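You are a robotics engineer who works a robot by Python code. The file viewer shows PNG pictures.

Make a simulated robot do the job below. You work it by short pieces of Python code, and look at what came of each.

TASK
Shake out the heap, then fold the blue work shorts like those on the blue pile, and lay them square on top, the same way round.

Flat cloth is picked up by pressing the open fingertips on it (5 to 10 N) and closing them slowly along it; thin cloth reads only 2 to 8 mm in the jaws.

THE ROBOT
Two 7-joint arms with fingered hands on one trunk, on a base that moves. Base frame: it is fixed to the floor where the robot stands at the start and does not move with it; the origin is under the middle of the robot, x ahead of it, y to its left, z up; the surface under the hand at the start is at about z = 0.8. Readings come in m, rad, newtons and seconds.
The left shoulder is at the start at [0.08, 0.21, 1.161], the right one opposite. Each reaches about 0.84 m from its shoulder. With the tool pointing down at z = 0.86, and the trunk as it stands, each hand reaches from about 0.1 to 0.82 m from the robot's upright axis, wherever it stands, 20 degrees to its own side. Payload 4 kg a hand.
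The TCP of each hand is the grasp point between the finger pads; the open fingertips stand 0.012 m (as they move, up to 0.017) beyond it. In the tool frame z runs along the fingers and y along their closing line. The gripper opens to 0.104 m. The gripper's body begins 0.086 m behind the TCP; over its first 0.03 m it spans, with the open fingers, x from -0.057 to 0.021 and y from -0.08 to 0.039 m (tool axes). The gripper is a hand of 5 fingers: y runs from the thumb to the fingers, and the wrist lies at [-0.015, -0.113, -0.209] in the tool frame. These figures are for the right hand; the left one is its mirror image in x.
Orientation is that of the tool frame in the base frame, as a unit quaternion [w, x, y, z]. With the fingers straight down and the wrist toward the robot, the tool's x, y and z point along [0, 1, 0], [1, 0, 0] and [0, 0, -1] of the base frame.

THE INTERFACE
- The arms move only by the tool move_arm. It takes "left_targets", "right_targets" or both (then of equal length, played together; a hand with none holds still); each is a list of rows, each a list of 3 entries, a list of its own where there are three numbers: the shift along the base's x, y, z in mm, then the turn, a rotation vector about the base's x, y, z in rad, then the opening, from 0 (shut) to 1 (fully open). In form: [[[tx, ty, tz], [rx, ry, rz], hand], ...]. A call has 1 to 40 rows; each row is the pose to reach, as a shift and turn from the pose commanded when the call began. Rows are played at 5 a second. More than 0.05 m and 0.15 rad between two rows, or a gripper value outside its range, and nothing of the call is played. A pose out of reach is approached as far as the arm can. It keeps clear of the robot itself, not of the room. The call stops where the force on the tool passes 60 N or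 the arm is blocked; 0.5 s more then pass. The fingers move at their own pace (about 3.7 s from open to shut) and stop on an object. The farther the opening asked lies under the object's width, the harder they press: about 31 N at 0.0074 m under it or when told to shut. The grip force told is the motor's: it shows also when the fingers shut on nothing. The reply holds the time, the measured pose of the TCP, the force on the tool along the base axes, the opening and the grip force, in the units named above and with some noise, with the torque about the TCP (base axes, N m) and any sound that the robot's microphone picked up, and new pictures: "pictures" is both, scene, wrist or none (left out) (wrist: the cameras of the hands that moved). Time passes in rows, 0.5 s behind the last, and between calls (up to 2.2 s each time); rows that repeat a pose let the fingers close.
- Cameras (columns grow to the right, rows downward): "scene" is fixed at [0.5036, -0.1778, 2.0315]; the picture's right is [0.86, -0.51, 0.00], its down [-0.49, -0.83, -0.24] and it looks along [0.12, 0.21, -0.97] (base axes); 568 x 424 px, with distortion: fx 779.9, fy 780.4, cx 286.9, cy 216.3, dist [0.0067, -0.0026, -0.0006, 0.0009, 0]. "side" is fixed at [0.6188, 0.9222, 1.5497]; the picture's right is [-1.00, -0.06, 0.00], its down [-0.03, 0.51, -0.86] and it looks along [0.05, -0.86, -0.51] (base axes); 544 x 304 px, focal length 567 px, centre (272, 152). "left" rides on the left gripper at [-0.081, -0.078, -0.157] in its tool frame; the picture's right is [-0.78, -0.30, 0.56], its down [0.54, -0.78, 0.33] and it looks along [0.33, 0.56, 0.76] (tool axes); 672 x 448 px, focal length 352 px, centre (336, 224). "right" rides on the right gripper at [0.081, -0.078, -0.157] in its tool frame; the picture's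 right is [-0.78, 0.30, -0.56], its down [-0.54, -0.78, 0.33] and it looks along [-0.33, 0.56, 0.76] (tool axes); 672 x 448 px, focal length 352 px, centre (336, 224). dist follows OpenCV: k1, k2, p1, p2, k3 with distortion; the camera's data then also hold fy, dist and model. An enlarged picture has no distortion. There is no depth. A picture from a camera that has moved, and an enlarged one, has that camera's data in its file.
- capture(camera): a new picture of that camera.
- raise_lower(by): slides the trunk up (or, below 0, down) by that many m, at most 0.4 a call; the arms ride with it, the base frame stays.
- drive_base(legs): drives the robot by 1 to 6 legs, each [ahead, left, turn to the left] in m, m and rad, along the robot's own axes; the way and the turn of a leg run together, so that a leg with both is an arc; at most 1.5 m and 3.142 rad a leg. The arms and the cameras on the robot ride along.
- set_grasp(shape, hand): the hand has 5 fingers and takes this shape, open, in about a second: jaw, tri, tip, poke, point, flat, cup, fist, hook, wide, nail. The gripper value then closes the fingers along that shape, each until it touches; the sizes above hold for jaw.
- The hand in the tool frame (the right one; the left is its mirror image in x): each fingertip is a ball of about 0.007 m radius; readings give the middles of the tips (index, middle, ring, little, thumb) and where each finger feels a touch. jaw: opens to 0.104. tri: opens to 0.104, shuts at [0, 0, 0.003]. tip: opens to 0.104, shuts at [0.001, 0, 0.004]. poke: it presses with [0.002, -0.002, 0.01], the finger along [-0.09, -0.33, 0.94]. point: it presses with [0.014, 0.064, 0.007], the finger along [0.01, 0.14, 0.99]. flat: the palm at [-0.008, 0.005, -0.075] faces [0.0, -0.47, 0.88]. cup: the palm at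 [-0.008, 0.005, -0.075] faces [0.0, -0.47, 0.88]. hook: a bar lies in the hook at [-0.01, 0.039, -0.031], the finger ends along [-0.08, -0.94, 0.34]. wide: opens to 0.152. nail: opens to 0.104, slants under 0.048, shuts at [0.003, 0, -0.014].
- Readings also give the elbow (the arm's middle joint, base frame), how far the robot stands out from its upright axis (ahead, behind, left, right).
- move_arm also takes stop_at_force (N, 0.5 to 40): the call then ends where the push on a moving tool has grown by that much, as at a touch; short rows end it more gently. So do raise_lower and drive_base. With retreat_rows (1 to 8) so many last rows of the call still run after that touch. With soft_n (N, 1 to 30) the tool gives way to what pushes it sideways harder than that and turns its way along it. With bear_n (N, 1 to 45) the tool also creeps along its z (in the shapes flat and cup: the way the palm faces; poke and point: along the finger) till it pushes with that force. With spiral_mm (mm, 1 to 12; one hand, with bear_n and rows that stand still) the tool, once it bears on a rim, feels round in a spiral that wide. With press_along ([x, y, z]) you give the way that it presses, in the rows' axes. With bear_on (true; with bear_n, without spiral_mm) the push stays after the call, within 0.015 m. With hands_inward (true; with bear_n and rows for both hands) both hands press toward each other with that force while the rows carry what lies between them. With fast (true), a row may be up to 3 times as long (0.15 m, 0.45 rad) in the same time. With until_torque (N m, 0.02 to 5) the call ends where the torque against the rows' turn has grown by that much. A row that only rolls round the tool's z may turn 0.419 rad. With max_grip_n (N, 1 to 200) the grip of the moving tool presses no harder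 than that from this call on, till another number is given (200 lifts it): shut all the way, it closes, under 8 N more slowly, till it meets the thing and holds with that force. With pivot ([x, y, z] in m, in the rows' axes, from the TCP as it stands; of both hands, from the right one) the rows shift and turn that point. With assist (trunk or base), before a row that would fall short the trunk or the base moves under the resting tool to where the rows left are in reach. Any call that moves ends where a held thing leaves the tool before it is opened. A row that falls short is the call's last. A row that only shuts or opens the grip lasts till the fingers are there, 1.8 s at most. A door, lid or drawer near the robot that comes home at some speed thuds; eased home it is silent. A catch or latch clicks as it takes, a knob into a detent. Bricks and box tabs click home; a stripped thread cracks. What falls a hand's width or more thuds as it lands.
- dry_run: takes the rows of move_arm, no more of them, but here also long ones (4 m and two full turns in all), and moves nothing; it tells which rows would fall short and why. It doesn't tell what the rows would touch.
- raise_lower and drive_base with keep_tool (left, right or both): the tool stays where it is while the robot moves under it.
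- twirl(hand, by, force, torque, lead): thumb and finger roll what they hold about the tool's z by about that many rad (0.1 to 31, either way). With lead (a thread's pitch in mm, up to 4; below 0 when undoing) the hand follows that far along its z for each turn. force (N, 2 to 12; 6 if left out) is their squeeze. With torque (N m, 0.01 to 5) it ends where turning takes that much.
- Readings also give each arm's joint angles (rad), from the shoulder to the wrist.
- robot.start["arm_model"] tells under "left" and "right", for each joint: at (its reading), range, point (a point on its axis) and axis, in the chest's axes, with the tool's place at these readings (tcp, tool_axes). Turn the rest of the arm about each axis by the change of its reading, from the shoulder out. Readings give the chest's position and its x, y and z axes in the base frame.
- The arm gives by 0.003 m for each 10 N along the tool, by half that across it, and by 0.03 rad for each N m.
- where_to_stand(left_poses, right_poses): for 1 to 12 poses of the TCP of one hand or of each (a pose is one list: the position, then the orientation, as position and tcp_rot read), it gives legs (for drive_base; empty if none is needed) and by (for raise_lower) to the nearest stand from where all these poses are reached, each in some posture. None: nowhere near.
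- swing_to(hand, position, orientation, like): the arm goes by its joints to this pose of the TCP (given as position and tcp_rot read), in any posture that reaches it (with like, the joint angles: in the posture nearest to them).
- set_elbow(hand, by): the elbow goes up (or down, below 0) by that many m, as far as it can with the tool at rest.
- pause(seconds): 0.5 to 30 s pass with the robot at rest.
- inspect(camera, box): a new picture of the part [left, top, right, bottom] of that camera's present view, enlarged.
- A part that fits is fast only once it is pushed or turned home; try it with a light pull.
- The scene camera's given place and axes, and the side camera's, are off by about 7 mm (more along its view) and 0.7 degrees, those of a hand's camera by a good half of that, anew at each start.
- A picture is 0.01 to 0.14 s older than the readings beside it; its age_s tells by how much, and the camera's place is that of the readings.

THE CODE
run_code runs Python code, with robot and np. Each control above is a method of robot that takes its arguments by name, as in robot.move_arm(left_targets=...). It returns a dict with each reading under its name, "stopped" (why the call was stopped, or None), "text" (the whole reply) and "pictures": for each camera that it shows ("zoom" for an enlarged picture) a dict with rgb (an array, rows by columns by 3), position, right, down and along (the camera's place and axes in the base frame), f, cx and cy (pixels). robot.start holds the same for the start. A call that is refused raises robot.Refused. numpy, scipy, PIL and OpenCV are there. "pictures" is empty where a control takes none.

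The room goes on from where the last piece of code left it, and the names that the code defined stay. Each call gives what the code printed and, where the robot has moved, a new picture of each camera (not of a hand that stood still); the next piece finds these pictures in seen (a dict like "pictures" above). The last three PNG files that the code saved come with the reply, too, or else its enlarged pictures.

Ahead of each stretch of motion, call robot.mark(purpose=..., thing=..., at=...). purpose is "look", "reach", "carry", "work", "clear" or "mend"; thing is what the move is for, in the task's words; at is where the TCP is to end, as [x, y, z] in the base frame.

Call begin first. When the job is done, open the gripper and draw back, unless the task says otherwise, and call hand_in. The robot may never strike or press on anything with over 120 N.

Request:
begin()

```text
The code runs in /workdir/runs/start0.
t: 0.0
left_position: [0.5621, 0.2484, 1.0462]
left_tcp_rot: [-0.002, 0.708, 0.707, -0.001]
left_ft_force: [0.0, 0.0, 0.0]
left_wrist_torque: [0.0, 0.0, 0.0]
left_width: 0.1036
left_grasp_force: 0.0
left_shape: jaw
left_fingertips: [[-0.0062, 0.0576, 0.0036], [0.0109, 0.0595, 0.004], [0.0276, 0.0598, 0.0001], [0.0431, 0.0577, -0.0194], [0.0003, -0.0595, 0.0018]]
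left_joint angles: [-0.552, 1.395, 1.025, 1.632, -0.871, -1.703, -0.801]
left_elbow: [0.321, 0.042, 1.098]
right_position: [0.493, -0.2166, 1.0502]
right_tcp_rot: [-0.001, 0.706, 0.708, -0.001]
right_ft_force: [0.0, 0.0, 0.0]
right_wrist_torque: [0.0, 0.0, 0.0]
right_width: 0.1036
right_grasp_force: 0.1
right_shape: jaw
right_fingertips: [[0.0051, 0.0573, 0.0032], [-0.0106, 0.0588, 0.0041], [-0.0283, 0.0587, -0.0006], [-0.0436, 0.0573, -0.0194], [-0.0003, -0.0589, 0.0022]]
right_joint angles: [0.913, 1.424, -1.047, 1.911, 1.079, -1.689, 0.789]
right_elbow: [0.247, -0.454, 1.107]
trunk travel left (down, up): [-0.536, 0.304]
robot x, y, heading: [0.0022, -0.0008, 0.005]
stands out: [0.64, 0.27, 0.31, 0.53]
chest position: [0.0033, -0.0009, 1.1605]
chest axes: [[1.0, 0.0, -0.0029], [0.0, 1.0, 0.0008], [0.0029, -0.0008, 1.0]]
at 0 s; pictures: scene, right, left, side
```

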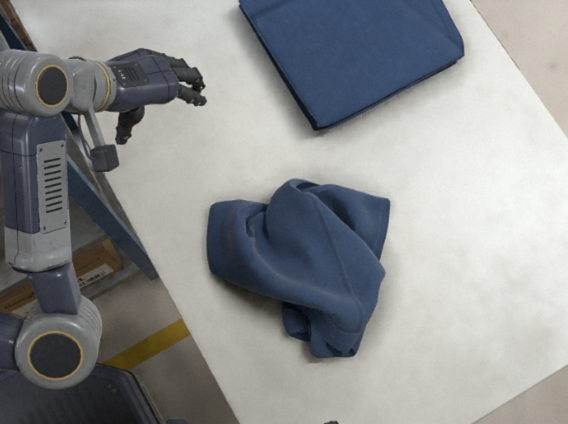

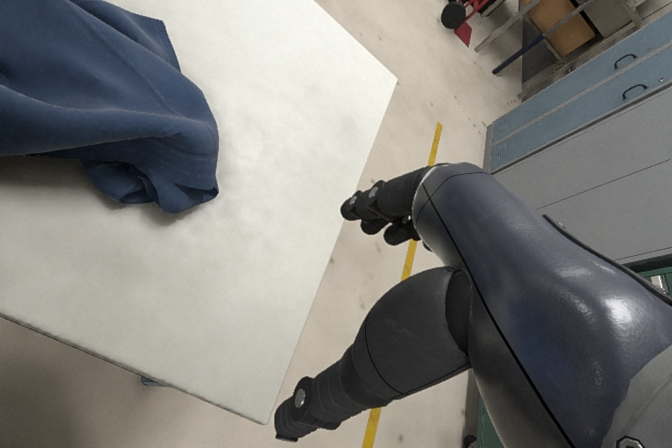

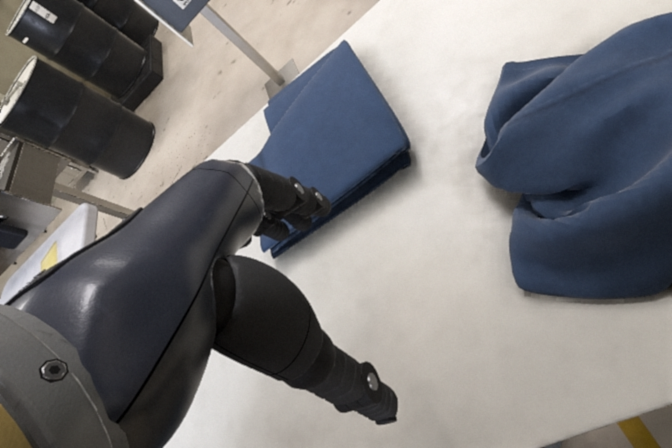

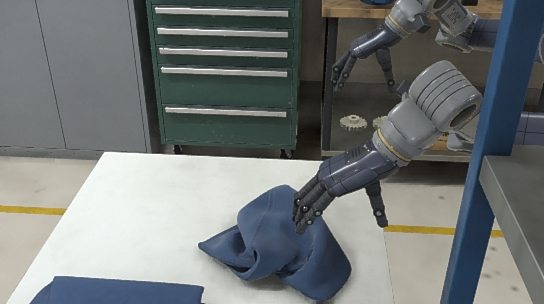

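```python
print(robot.start.keys())
P=robot.start['pictures']
for k,v in P.items():
    print(k,{a:(b if a!='rgb' else b.shape) for a,b in v.items()})
r1=robot.inspect(camera='scene',box=[220,0,480,150])
r2=robot.inspect(camera='scene',box=[190,160,410,375])
r3=robot.inspect(camera='left',box=[230,20,430,270])
print(r1['text'])
```

```text
dict_keys(['stopped', 'text', 't', 'left_position', 'left_tcp_rot', 'left_ft_force', 'left_wrist_torque', 'left_width', 'left_grasp_force', 'left_shape', 'left_fingertips', 'left_joint angles', 'left_elbow', 'right_position', 'right_tcp_rot', 'right_ft_force', 'right_wrist_torque', 'right_width', 'right_grasp_force', 'right_shape', 'right_fingertips', 'right_joint angles', 'right_elbow', 'trunk travel left (down, up)', 'robot x, y, heading', 'stands out', 'chest position', 'chest axes', 'pictures', 'arm_model'])
scene {'position': array([ 0.5036, -0.1778,  2.0315]), 'right': array([ 0.8603, -0.5097,  0.    ]), 'down': array([-0.4943, -0.8342, -0.2445]), 'along': array([ 0.1246,  0.2103, -0.9697]), 'f': 779.9, 'cx': 286.9, 'cy': 216.3, 'fy': 780.4, 'dist': array([ 0.0067, -0.0026, -0.0006,  0.0009,  0.    ]), 'model': 'radial', 'age_s': 0.026, 'rgb': (424, 568, 3)}
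right {'position': array([ 0.4152, -0.1354,  1.2068]), 'right': array([ 0.2977, -0.7749,  0.5576]), 'down': array([-0.7762, -0.5365, -0.3312]), 'along': array([ 0.5559, -0.3342, -0.7611]), 'f': 352.5, 'cx': 336.0, 'cy': 224.0, 'age_s': 0.049, 'rgb': (448, 672, 3)}
left {'position': array([0.4841, 0.1673, 1.2045]), 'right': array([-0.2999, -0.775 , -0.5563]), 'down': array([-0.7764,  0.5371, -0.3297]), 'along': array([ 0.5543,  0.333 , -0.7628]), 'f': 352.5, 'cx': 336.0, 'cy': 224.0, 'age_s': 0.054, 'rgb': (448, 672, 3)}
side {'position': array([0.6188, 0.9222, 1.5497]), 'right': array([-0.9981, -0.0614,  0.    ]), 'down': array([-0.0314,  0.5099, -0.8597]), 'along': array([ 0.0528, -0.858 , -0.5109]), 'f': 567.3, 'cx': 272.0, 'cy': 152.0, 'age_s': 0.049, 'rgb': (304, 544, 3)}
2.19 times; it has an f, cx and cy of its own
at 0 s; pictures: 002_zoom.png, 003_zoom.png, 004_zoom.png
```

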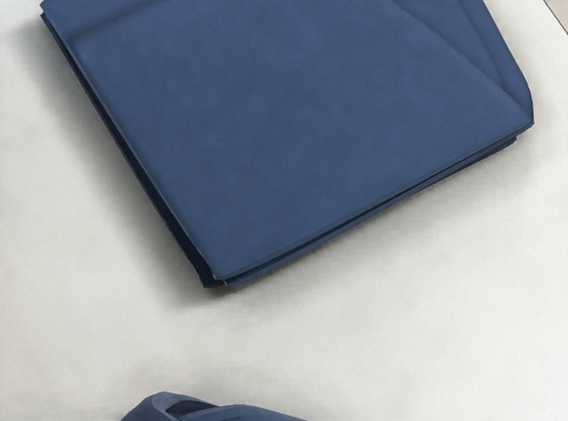

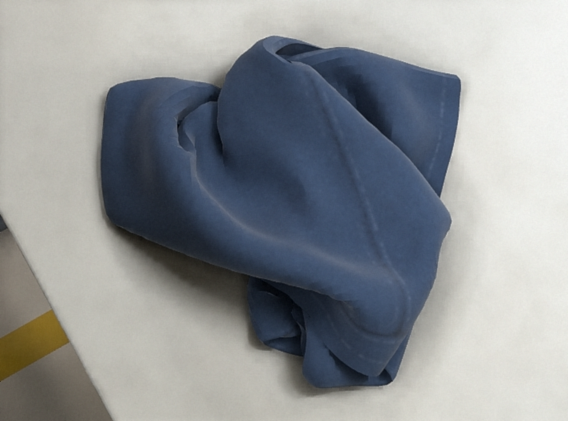

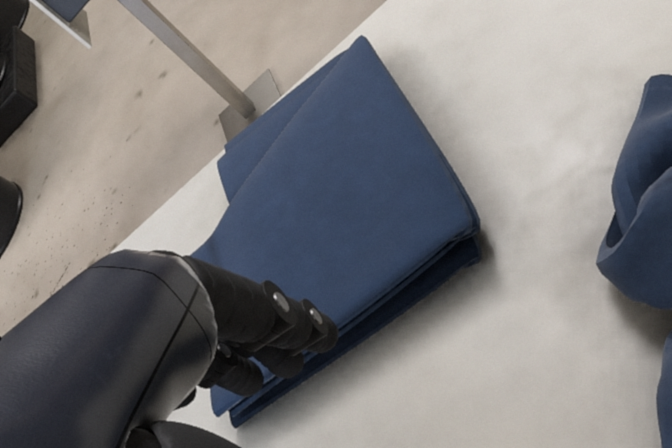

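```python
import cv2
from PIL import Image, ImageDraw
def proj(c,pts):
    pts=np.asarray(pts,float); d=pts-np.array(c['position'])
    x=d@np.array(c['right']); y=d@np.array(c['down']); z=d@np.array(c['along'])
    x=x/z; y=y/z
    if 'dist' in c and c['dist'] is not None:
        k1,k2,p1,p2,k3=c['dist']; r2=x*x+y*y; k=1+k1*r2+k2*r2*r2+k3*r2**3
        x,y=x*k+2*p1*x*y+p2*(r2+2*x*x), y*k+p1*(r2+2*y*y)+2*p2*x*y
    u=c['f']*x+c['cx']; v=c.get('fy',c['f'])*y+c['cy']
    u=np.where(z>0,u,-1e4)
    return np.stack([u,v],-1)
def ray(c,u,v):
    x=(u-c['cx'])/c['f']; y=(v-c['cy'])/c.get('fy',c['f'])
    d=np.array(c['right'])*x+np.array(c['down'])*y+np.array(c['along'])
    return np.array(c['position']),d/np.linalg.norm(d)
def onz(c,u,v,z=0.8):
    o,d=ray(c,u,v); return o+d*(z-o[2])/d[2]
def tri(obs):
    A=np.zeros((3,3)); b=np.zeros(3)
    for c,u,v in obs:
        o,d=ray(c,u,v); M=np.eye(3)-np.outer(d,d); A+=M; b+=M@o
    p=np.linalg.solve(A,b)
    return p,[float(np.linalg.norm((np.eye(3)-np.outer(ray(c,u,v)[1],ray(c,u,v)[1]))@(p-ray(c,u,v)[0]))) for c,u,v in obs]
def ortho(c,name=None,z=0.8,xr=(0.25,1.15),yr=(-0.45,0.75),s=800,grid=0.1,gain=1.0):
    W=int((yr[1]-yr[0])*s); H=int((xr[1]-xr[0])*s)
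    jj,ii=np.meshgrid(np.arange(W),np.arange(H))
    pts=np.stack([xr[1]-ii/s,yr[1]-jj/s,np.full(ii.shape,z)],-1)
    uv=proj(c,pts).astype(np.float32)
    im=cv2.remap(np.ascontiguousarray(c['rgb']),uv[...,0]-0.5,uv[...,1]-0.5,cv2.INTER_CUBIC)
    if gain!=1: im=np.clip(im.astype(float)*gain,0,255).astype(np.uint8)
    I=Image.fromarray(im); D=ImageDraw.Draw(I,'RGBA')
    if grid:
        for x in np.arange(np.ceil(xr[0]/grid)*grid,xr[1],grid):
            D.line([(0,(xr[1]-x)*s),(W,(xr[1]-x)*s)],fill=(255,0,0,60)); D.text((2,(xr[1]-x)*s),'x%.2f'%x,fill=(255,0,0,255))
        for y in np.arange(np.ceil(yr[0]/grid)*grid,yr[1],grid):
            D.line([((yr[1]-y)*s,0),((yr[1]-y)*s,H)],fill=(255,0,0,60)); D.text(((yr[1]-y)*s+2,2),'y%.2f'%y,fill=(255,0,0,255))
    if name: I.save(name)
    return I
ortho(P['scene'],'o1.png');ortho(P['left'],'o2.png');ortho(P['side'],'o3.png')
print(tri([(P['right'],398,80),(P['side'],104,152)]))
print(tri([(P['scene'],315,130),(P['left'],411,165)]))
print(tri([(P['scene'],390,199),(P['left'],505,63),(P['right'],163,21),(P['side'],198,245)]))
```

```text
(array([ 1.13955098, -0.33136265,  0.79039321]), [0.0030880427721606983, 0.0030880427721603656])
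(array([0.78011669, 0.19881209, 0.80486679]), [0.006970505413053364, 0.006970505413053353])
(array([0.82676745, 0.03471903, 0.79973614]), [0.007597438739573761, 0.00802230436488289, 0.0013814076159323321, 0.004483635753562637])
at 0 s; pictures: o1.png, o2.png, o3.png
```

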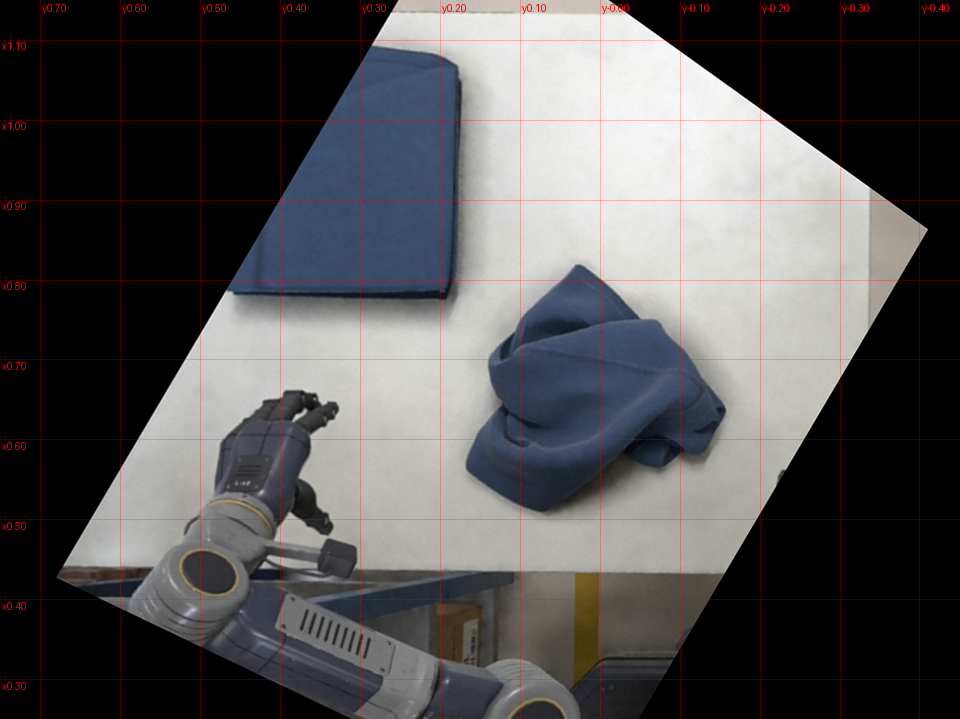

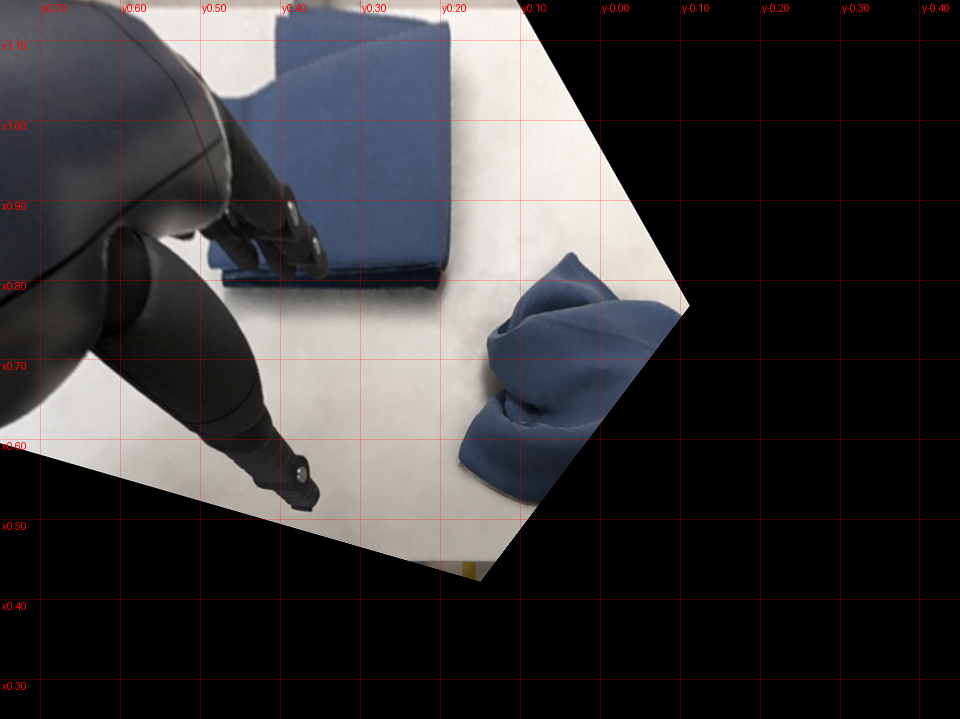

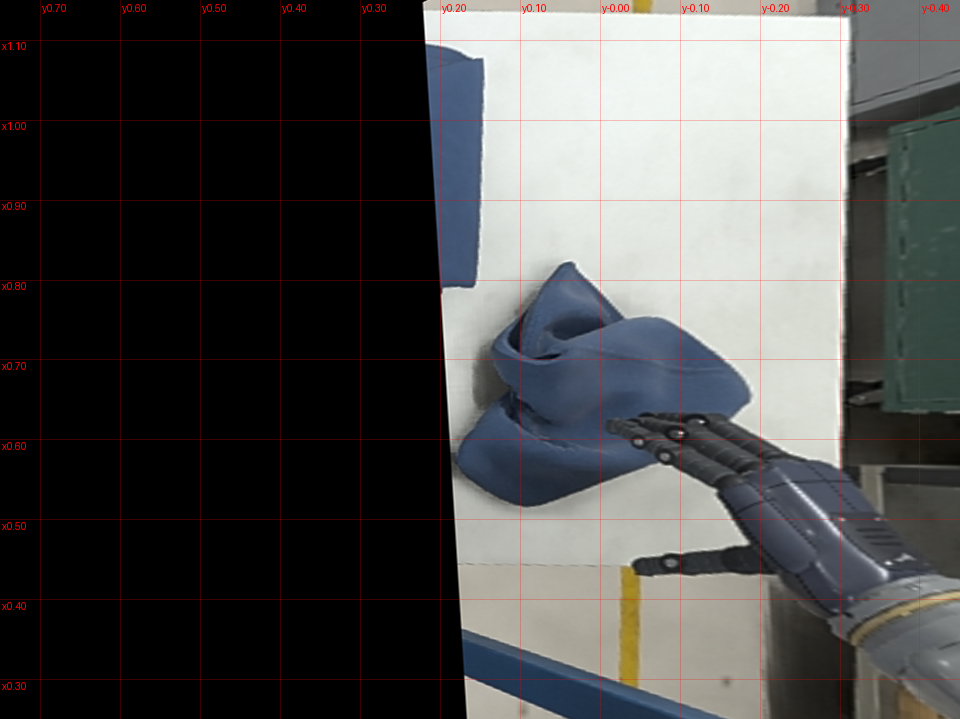

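```python
def zoom(cam,box,name,gamma=0.6,scale=1.5):
    r=robot.inspect(camera=cam,box=box); c=r['pictures']['zoom']
    im=(255*(c['rgb']/255.)**gamma).astype(np.uint8)
    im=cv2.resize(im,None,fx=scale,fy=scale,interpolation=cv2.INTER_CUBIC)
    Image.fromarray(im).save(name); return c
c=zoom('left',[240,150,420,270],'z1.png')
c=zoom('left',[240,30,420,170],'z2.png')
c=zoom('scene',[230,0,370,140],'z3.png')
```

```text
at 0 s; pictures: z1.png, z2.png, z3.png
```

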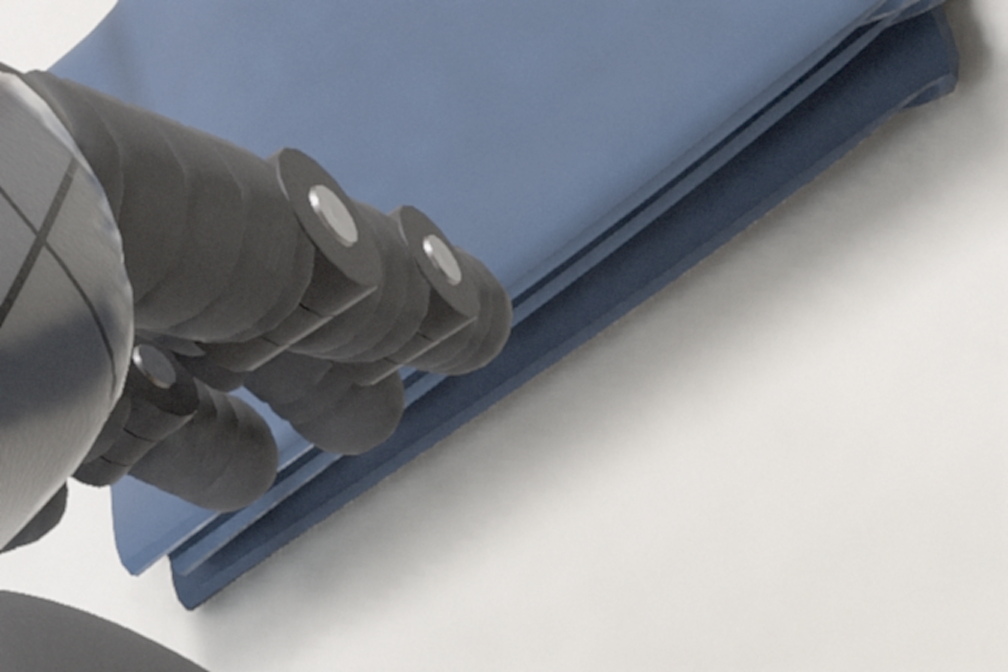

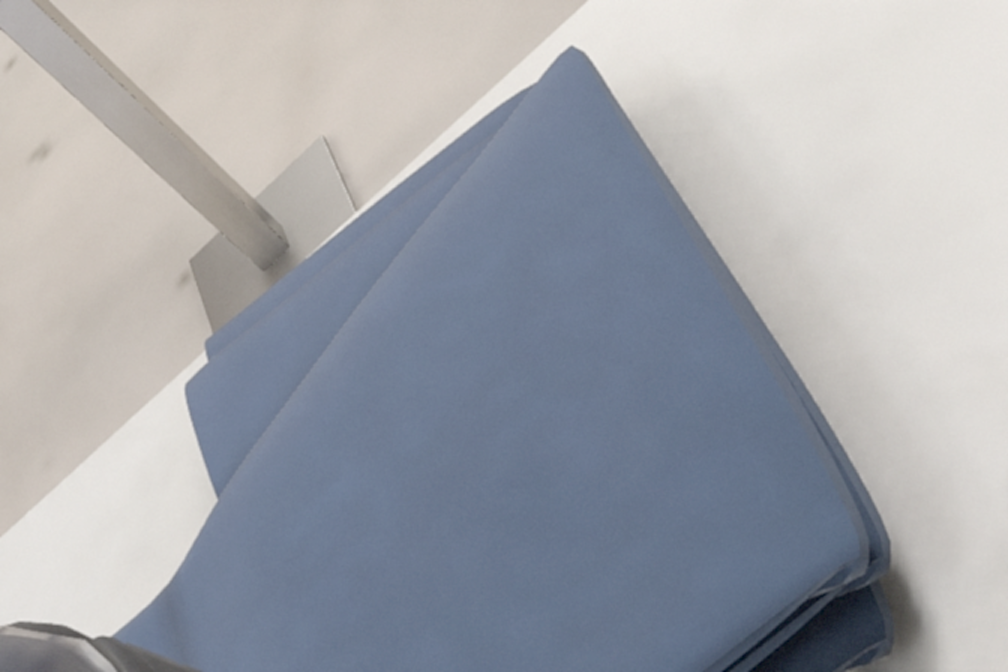

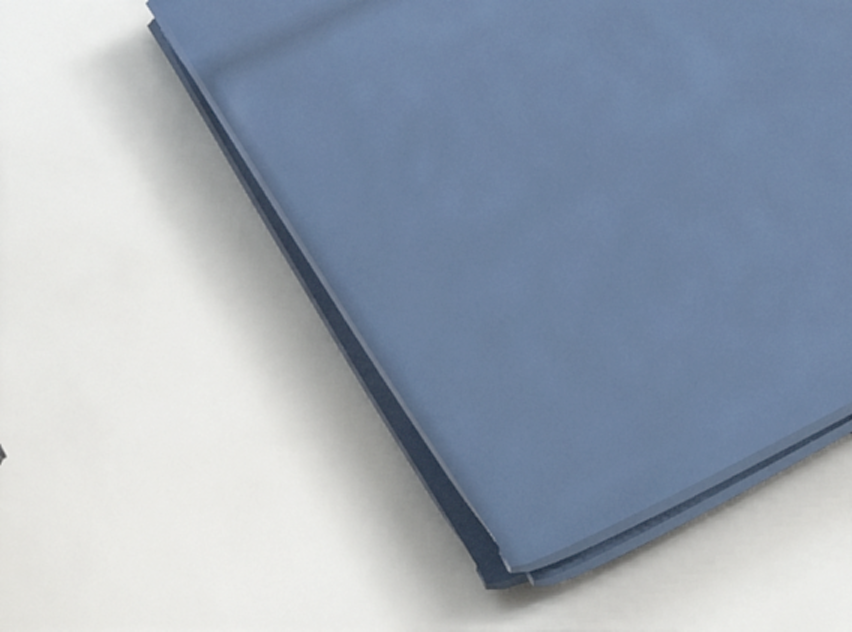

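```python
c=zoom('scene',[360,0,480,100],'z1.png')
c=zoom('side',[20,230,220,304],'z2.png')
c=zoom('side',[190,175,360,304],'z3.png')
```

```text
at 0 s; pictures: z1.png, z2.png, z3.png
```

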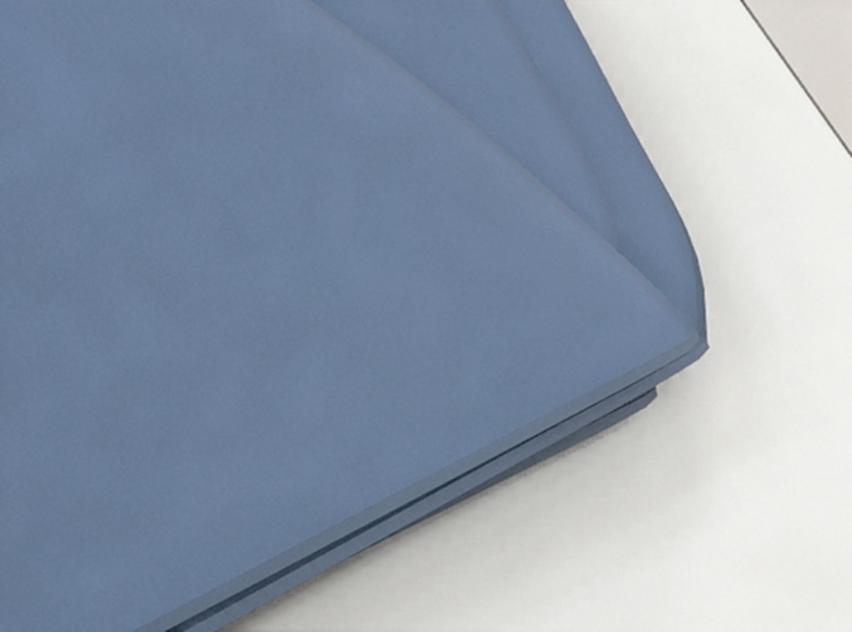

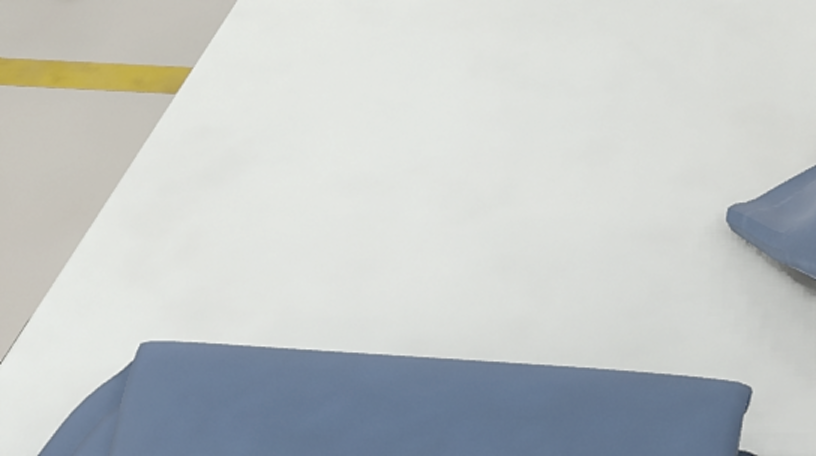

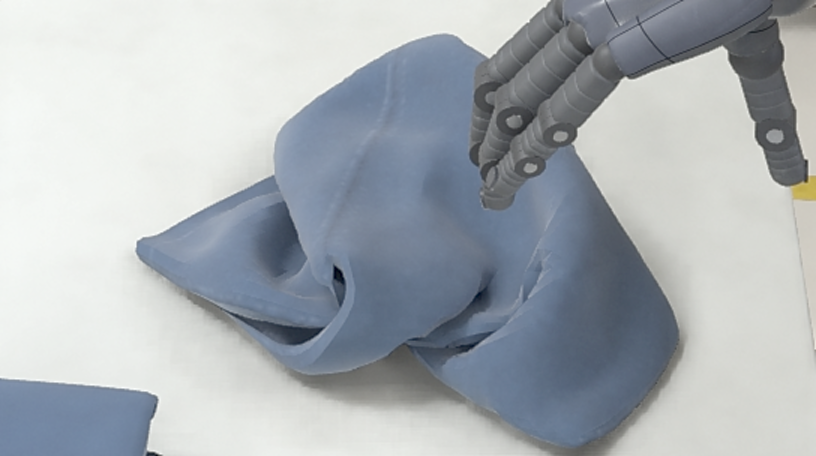

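```python
c1=zoom('scene',[0,100,240,424],'z1.png',gamma=0.55,scale=2)
c2=zoom('side',[330,0,544,304],'z2.png',gamma=0.7,scale=2.5)
c3=zoom('left',[0,0,340,330],'z3.png',gamma=0.7,scale=1.8)
print(onz(P['right'],266,424,0.795),onz(P['right'],398,80,0.795))
print('yellow',onz(P['right'],439,124,0),onz(P['right'],368,447,0))
print('cab',onz(P['right'],487,125,0),onz(P['right'],484,172,0),onz(P['right'],466,440,0))
print('cab side',onz(P['side'],0,153,0),onz(P['side'],160,157,0),onz(P['side'],295,157,0))
print('trolley',onz(P['right'],455,25,0),onz(P['right'],470,47,0),onz(P['right'],477,52,0))
print('foot',onz(P['right'],150,382,0))
print('stand',onz(P['left'],280,82,0),'drum',onz(P['left'],140,175,0),onz(P['left'],163,80,0))
print('upright foot',onz(P['scene'],155,280,0))
```

```text
[ 0.43711037 -0.32375321  0.795     ] [ 1.13727426 -0.33151862  0.795     ]
yellow [ 2.48094023 -1.11294121  0.        ] [ 0.53572496 -1.11125972  0.        ]
cab [ 2.94962688 -1.58467889  0.        ] [ 2.42278015 -1.60034402  0.        ] [ 0.71763044 -1.64504123  0.        ]
cab side [ 2.22560603 -1.58090172  0.        ] [ 1.36476479 -1.59265093  0.        ] [ 0.65483879 -1.63632336  0.        ]
trolley [ 3.83838769 -1.0514718   0.        ] [ 3.75294665 -1.26828485  0.        ] [ 3.79312641 -1.36119463  0.        ]
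foot [ 0.46622987 -0.30160687  0.        ]
stand [2.51834577 0.70050333 0.        ] drum [2.9335103  2.20388437 0.        ] [3.93943963 1.84279042 0.        ]
upright foot [0.37788105 0.29106675 0.        ]
at 0 s; pictures: z1.png, z2.png, z3.png
```

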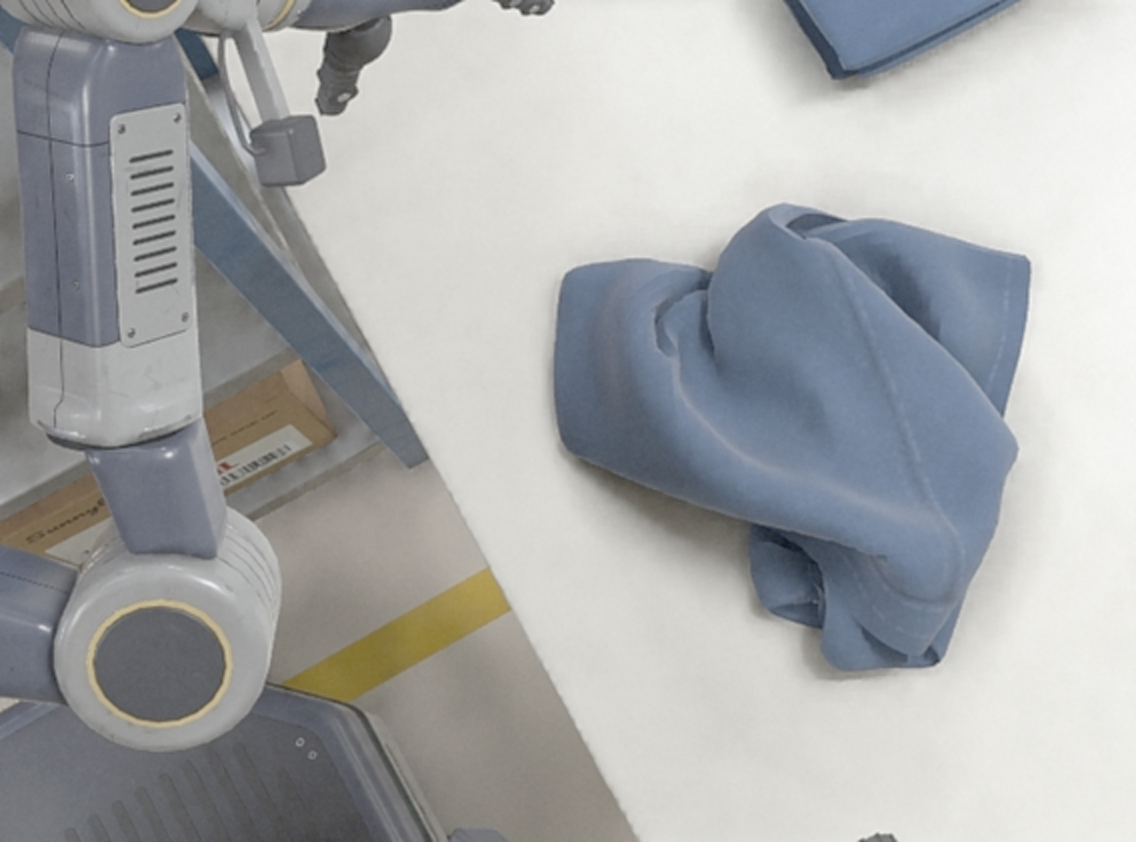

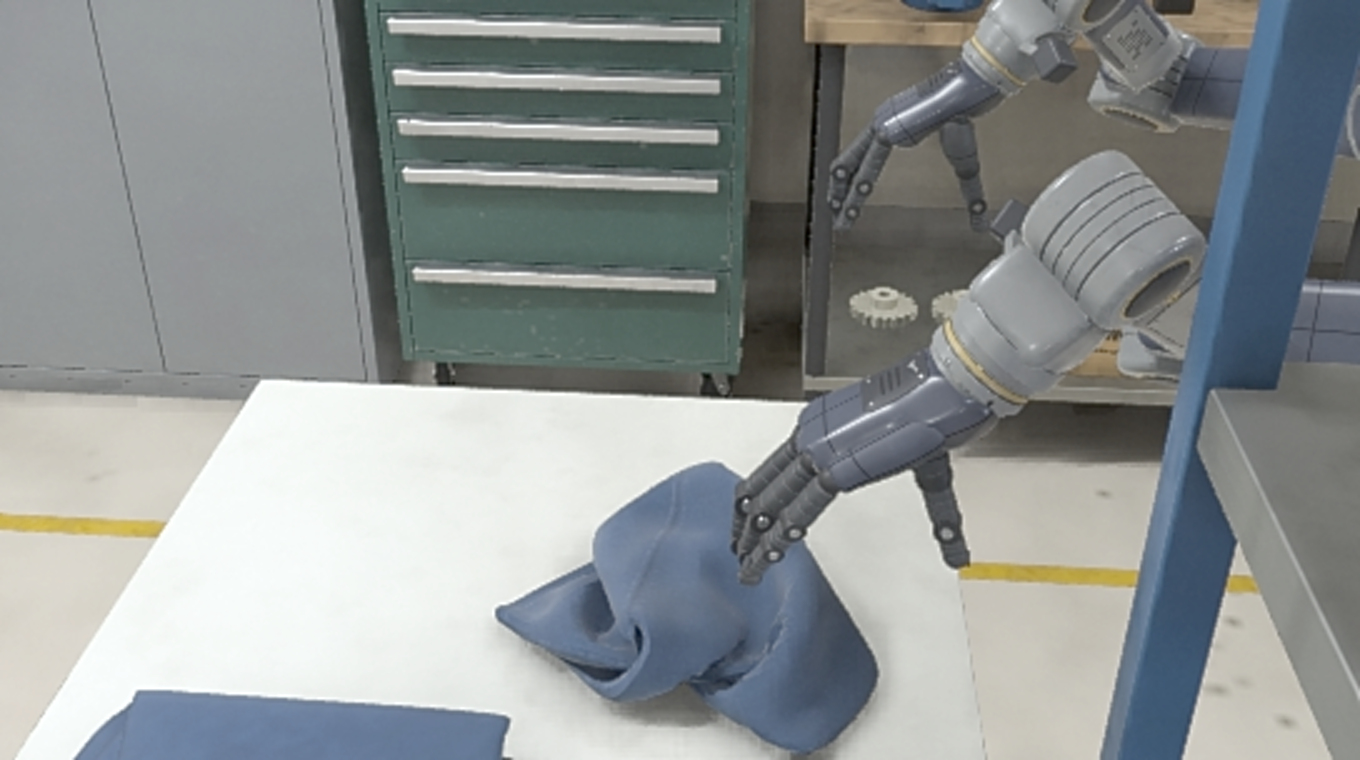

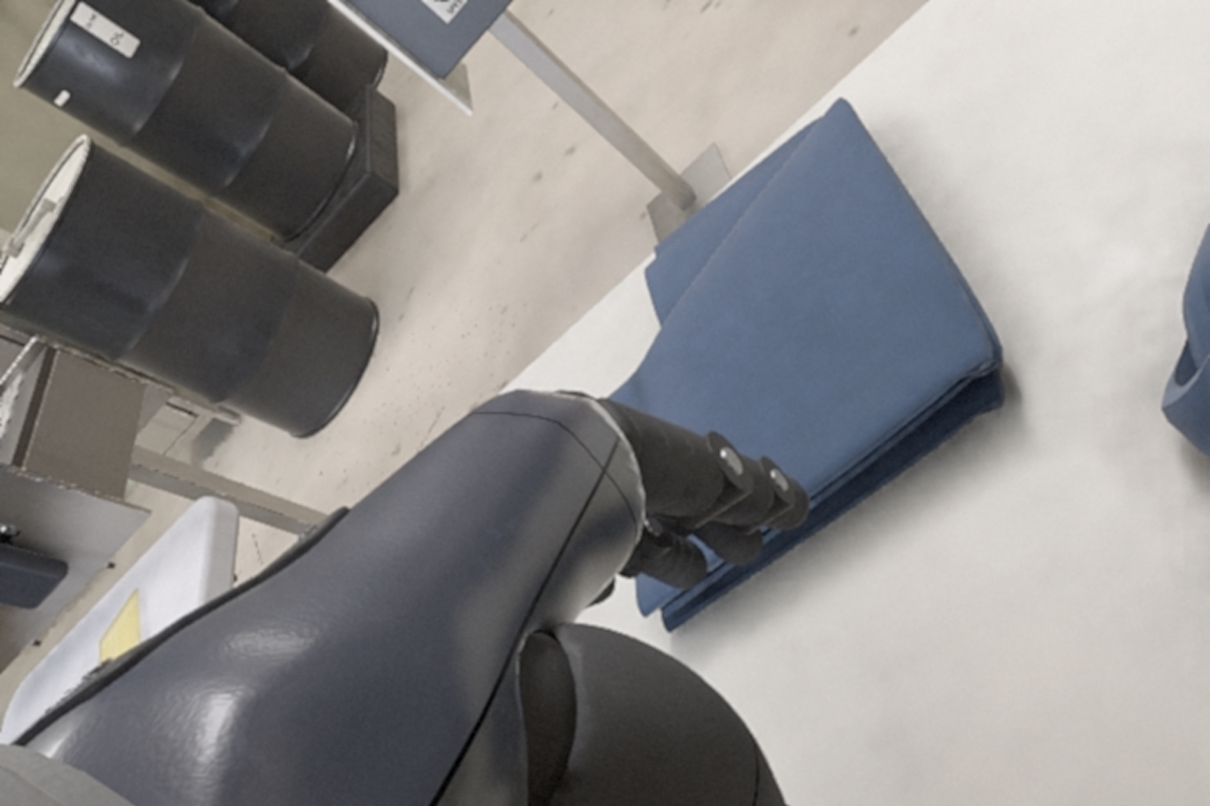

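```python
def zoomc(cam,box,name,scale=1.6,clip=3.0):
    r=robot.inspect(camera=cam,box=box); c=r['pictures']['zoom']
    g=c['rgb'].astype(float)
    m=(g[...,2]-g[...,0]>12)
    lo,hi=np.percentile(g[m].mean(-1),[0.5,99.8]) if m.sum()>100 else (0,255)
    im=np.clip((g-lo*0.6)/(hi*1.35-lo*0.6),0,1)**0.85*255
    im=cv2.resize(im.astype(np.uint8),None,fx=scale,fy=scale,interpolation=cv2.INTER_CUBIC)
    Image.fromarray(im).save(name); return c
c=zoomc('scene',[270,260,400,370],'z1.png')
c=zoomc('scene',[260,170,400,275],'z2.png')
c=zoomc('right',[50,70,240,225],'z3.png')
```

```text
at 0 s; pictures: z1.png, z2.png, z3.png
```

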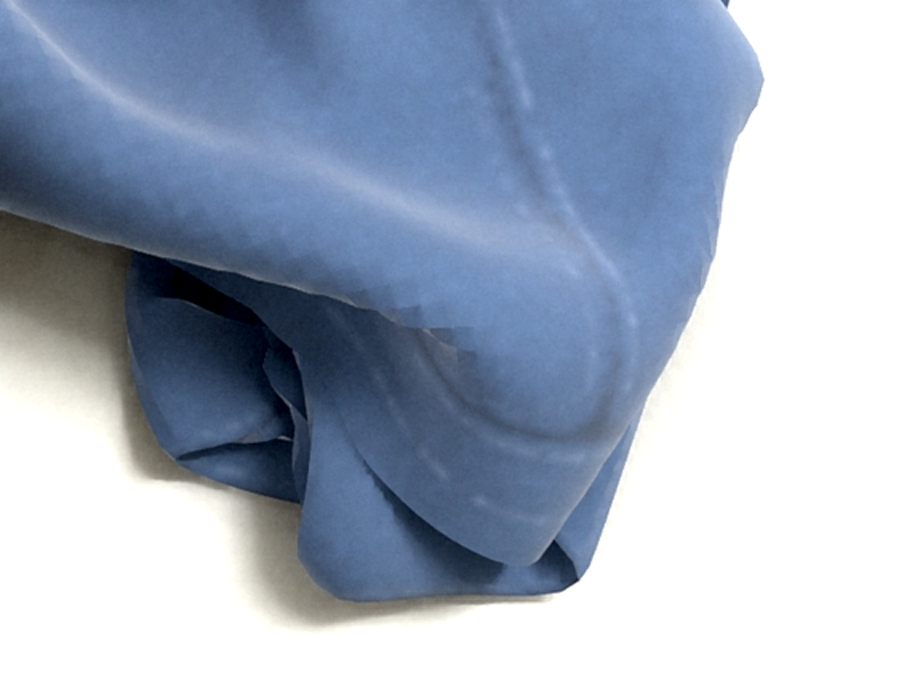

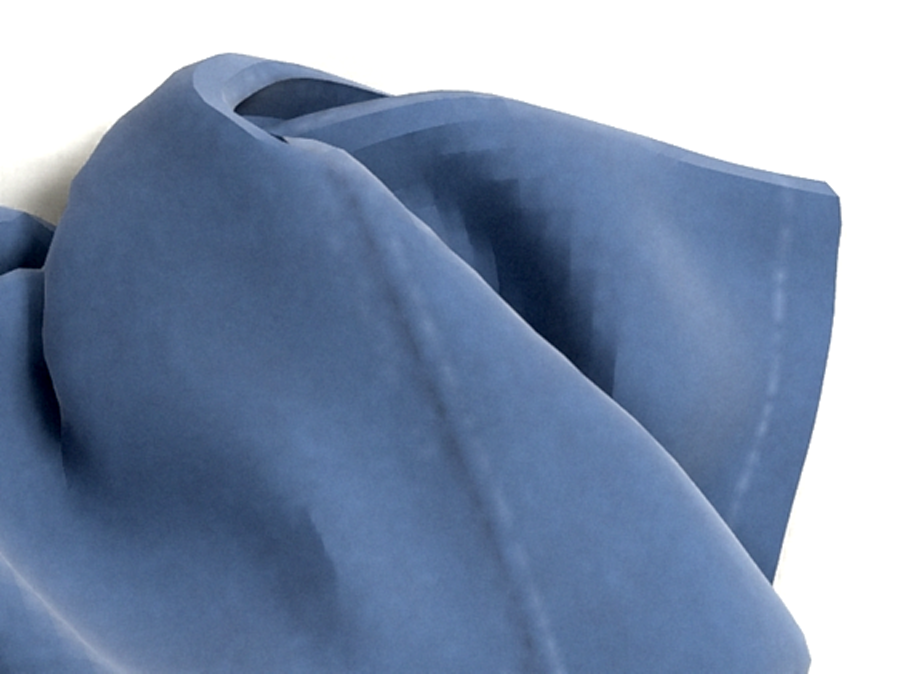

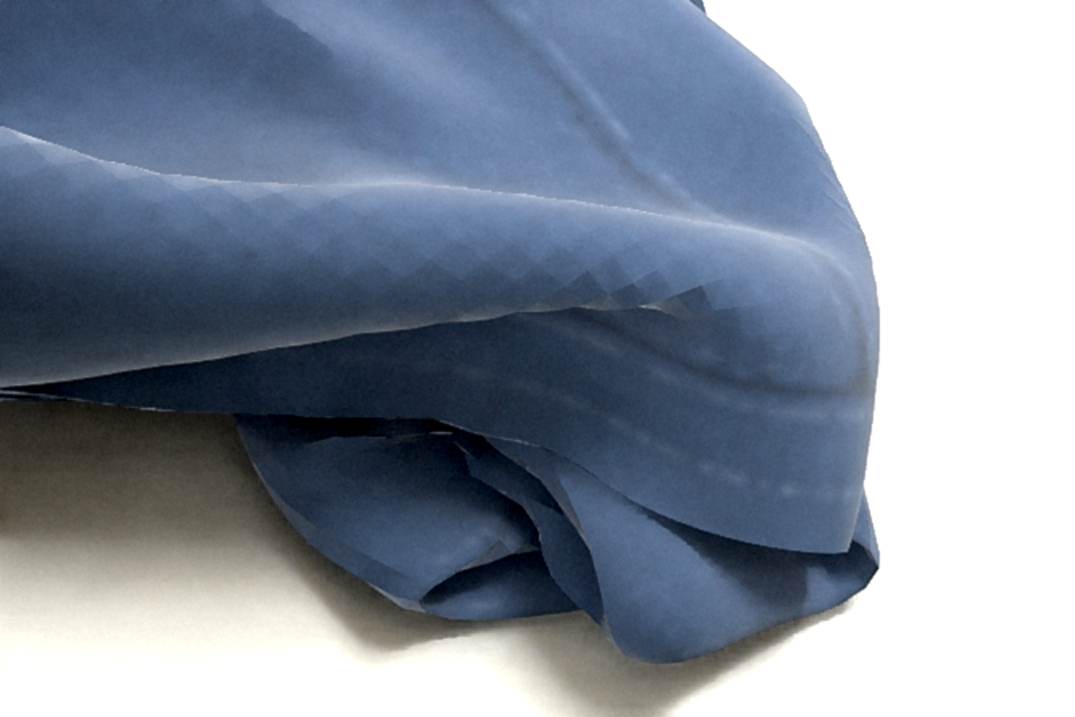

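```python
c=zoomc('left',[460,30,672,190],'z1.png')
c=zoomc('left',[470,150,672,310],'z2.png')
c=zoomc('scene',[195,185,320,300],'z3.png')
print(robot.start['arm_model'])
```

```text
{'left': {'at': [-0.55065, 1.39469, 1.02468, 1.63101, -0.87144, -1.70379, -0.80111], 'range': [[-1.8675, 1.8675], [-1.15192, 2.16421], [-2.56563, 2.56563], [0.03491, 2.56563], [-2.86234, 2.86234], [-2.00713, 2.00713], [-3.00197, 3.00197]], 'point': [[0.0765, 0.211, 0.0701], [0.0767, 0.211, 0.0001], [0.1522, 0.1646, -0.0154], [0.318, 0.0427, -0.0618], [0.3459, 0.1204, -0.0089], [0.4422, 0.2655, 0.0975], [0.4844, 0.2653, 0.0417]], 'axis': [[-0.0029, 0.0008, 1.0], [-0.5233, -0.8522, -0.0008], [-0.8395, 0.5153, 0.1723], [-0.1466, -0.5202, 0.8414], [-0.4717, -0.7109, -0.5217], [0.571, -0.6971, 0.4336], [-0.6034, 0.0017, 0.7974]], 'slides': [False, False, False, False, False, False, False], 'tcp': [0.556, 0.2501, -0.1115], 'tool_axes': [[0.0024, 1.0, -0.0003], [1.0, -0.0024, 0.002], [0.002, -0.0004, -1.0]]}, 'right': {'at': [0.91263, 1.42436, -1.0472, 1.91183, 1.07931, -1.68913, 0.78941], 'range': [[-1.8675, 1.8675], [-1.15192, 2.16421], [-2.56563, 2.56563], [0.03491, 2.56563], [-2.86234, 2.86234], [-2.00713, 2.00713], [-3.00197, 3.00197]], 'point': [[0.0764, -0.209, 0.0705], [0.0767, -0.209, 0.0005], [0.1311, -0.2795, -0.0124], [0.2437, -0.4533, -0.0525], [0.2739, -0.3739, -0.0036], [0.3726, -0.2296, 0.1017], [0.415, -0.2297, 0.0459]], 'axis': [[0.0029, -0.0008, -1.0], [-0.7912, -0.6116, -0.0018], [0.6055, -0.7828, -0.1434], [-0.3208, -0.405, 0.8562], [0.4838, 0.707, 0.5158], [0.5665, -0.7022, 0.4312], [0.6054, -0.0005, -0.796]], 'slides': [False, False, False, False, False, False, False], 'tcp': [0.487, -0.2149, -0.1071], 'tool_axes': [[-0.002, 1.0, -0.0021], [1.0, 0.0021, 0.0044], [0.0044, -0.0021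, -1.0]]}}
at 0 s; pictures: z1.png, z2.png, z3.png
```

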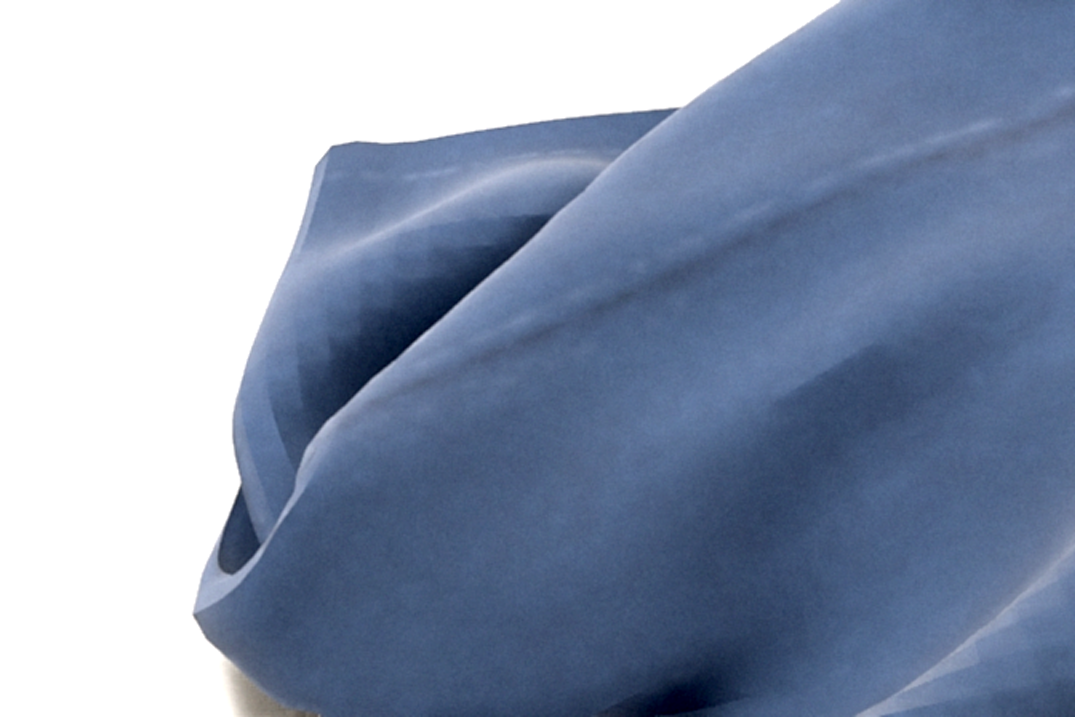

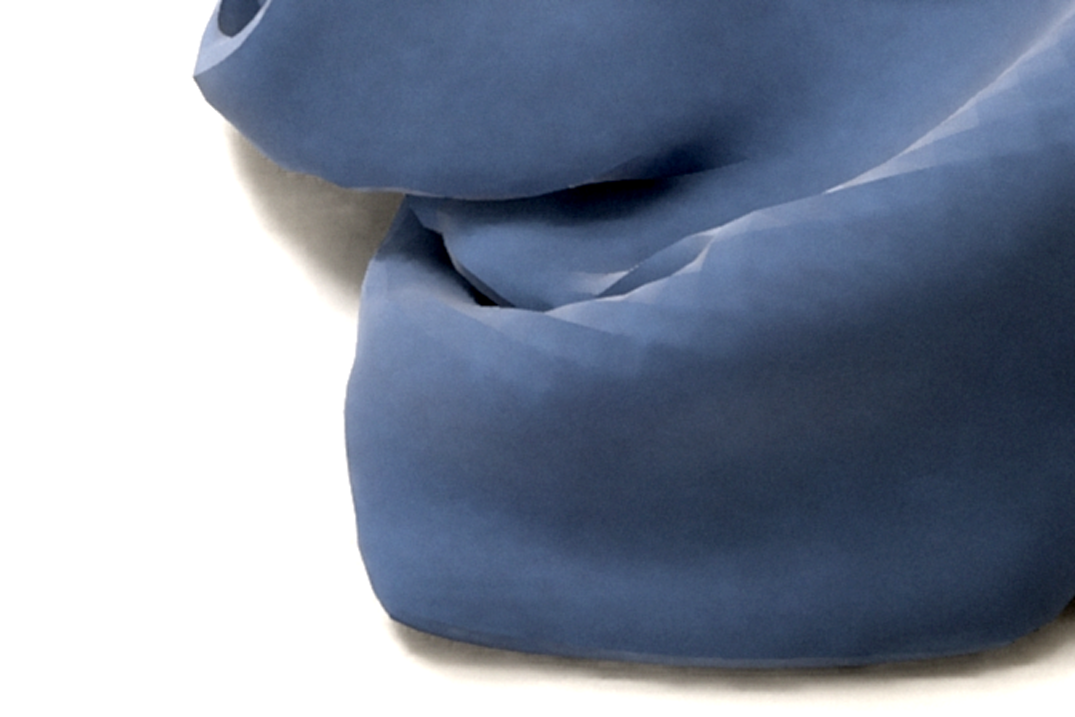

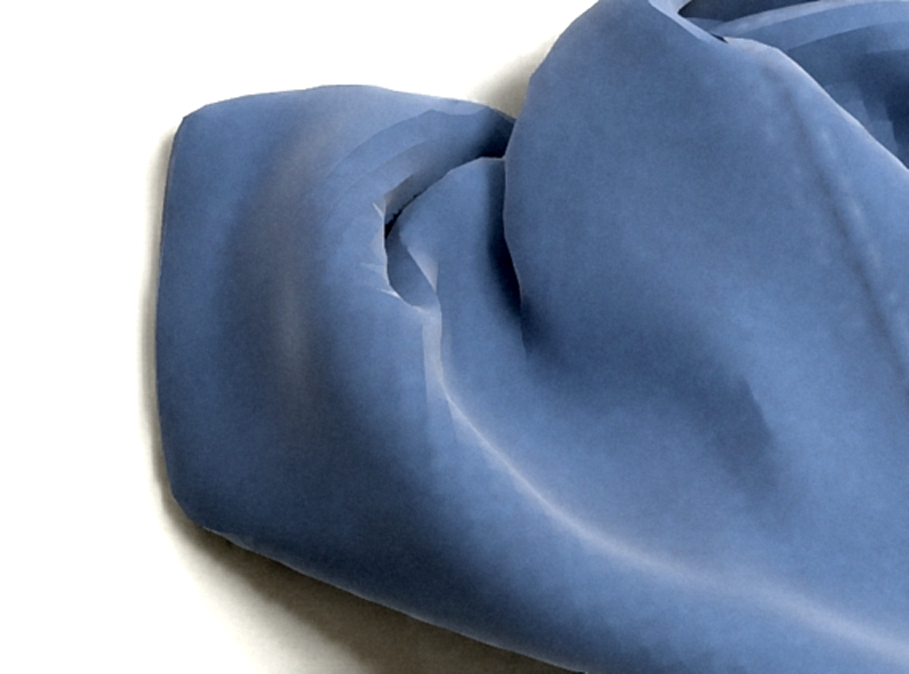

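```python
from scipy.spatial.transform import Rotation as Rot
from scipy.optimize import least_squares
AM=robot.start['arm_model']
def fk(hand,q):
    m=AM[hand]; R=np.eye(3); t=np.zeros(3); pts=[]
    for i in range(7):
        p=np.array(m['point'][i]); a=np.array(m['axis'][i]); a=a/np.linalg.norm(a)
        pts.append(R@p+t)
        Ri=Rot.from_rotvec(a*(q[i]-m['at'][i])).as_matrix()
        t=t+R@(p-Ri@p); R=R@Ri
    return R@np.array(m['tcp'])+t, R@np.array(m['tool_axes']).T, np.array(pts)
def q2R(q): return Rot.from_quat([q[1],q[2],q[3],q[0]]).as_matrix()
def R2q(R):
    q=Rot.from_matrix(R).as_quat(); return [float(q[3]),float(q[0]),float(q[1]),float(q[2])]
R0=np.array([[0,1,0],[1,0,0],[0,0,-1.]]).T
def Rz(a): return Rot.from_euler('z',a,degrees=True).as_matrix()
def Ry(a): return Rot.from_euler('y',a,degrees=True).as_matrix()
def Rx(a): return Rot.from_euler('x',a,degrees=True).as_matrix()
def ori(yaw,tilt=0,roll=0):
    # yaw: direction thumb->fingers; tilt>0: fingers point forward; roll about the forward axis
    return Rz(yaw)@Rx(roll)@Ry(-tilt)@R0
def ik(hand,p,R,stand,q0=None,w=0.02):
    # stand=(x,y,heading deg,chest z)
    C=Rz(stand[2]); c=np.array([stand[0],stand[1],stand[3]])
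    pl=C.T@(np.array(p)-c); Rl=C.T@R
    rg=np.array(AM[hand]['range'])
    if q0 is None: q0=QN[hand]
    q0=np.clip(q0,rg[:,0]+0.031,rg[:,1]-0.031)
    def f(q):
        t,Rq,_=fk(hand,q)
        return np.r_[(t-pl)*10,Rot.from_matrix(Rq@Rl.T).as_rotvec()*2,w*(q-q0)]
    s=least_squares(f,q0,bounds=(rg[:,0]+0.03,rg[:,1]-0.03))
    t,Rq,pts=fk(hand,s.x)
    return s.x,np.linalg.norm(t-pl),np.linalg.norm(Rot.from_matrix(Rq@Rl.T).as_rotvec()),pts@C.T+c
QN={'right':np.array(AM['right']['at']),'left':np.array([0.913,1.424,-1.047,1.911,1.079,-1.689,0.789])}
np.set_printoptions(precision=3,suppress=True,linewidth=160)
print(fk('left',QN['left'])); print(fk('right',QN['right']))
# pile top corners
S,L,D=P['scene'],P['left'],P['side']
print('near-right top',tri([(S,230+512/6.086,572/6.086),(L,240+865/5.6,30+560/5.6),(D,20+750/4.08,230+385/4.08)]))
print('far-right top',tri([(S,360+700/7.1,340/7.1),(L,240+572/4.8,30+47/4.8),(D,20+141/4.08,230+343/4.08)]))
```

```text
(array([ 0.487,  0.217, -0.108]), array([[ 0.001,  1.   ,  0.004],
       [ 1.   , -0.001,  0.   ],
       [ 0.   ,  0.004, -1.   ]]), array([[ 0.076,  0.211,  0.07 ],
       [ 0.077,  0.211,  0.   ],
       [ 0.131,  0.281, -0.013],
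       [ 0.244,  0.455, -0.053],
       [ 0.274,  0.376, -0.004],
       [ 0.373,  0.232,  0.101],
       [ 0.415,  0.232,  0.045]]))
(array([ 0.487, -0.215, -0.107]), array([[-0.002,  1.   ,  0.004],
       [ 1.   ,  0.002, -0.002],
       [-0.002,  0.004, -1.   ]]), array([[ 0.076, -0.209,  0.07 ],
       [ 0.077, -0.209,  0.001],
       [ 0.131, -0.28 , -0.012],
       [ 0.244, -0.453, -0.052],
       [ 0.274, -0.374, -0.004],
       [ 0.373, -0.23 ,  0.102],
       [ 0.415, -0.23 ,  0.046]]))
near-right top (array([0.801, 0.228, 0.822]), [0.013520567782297807, 0.041712643830112334, 0.03778676463680683])
far-right top (array([1.074, 0.191, 0.785]), [0.008533288140017513, 0.03199316219579268, 0.028596801458490608])
at 0 s; pictures: none, as the robot has not moved
```

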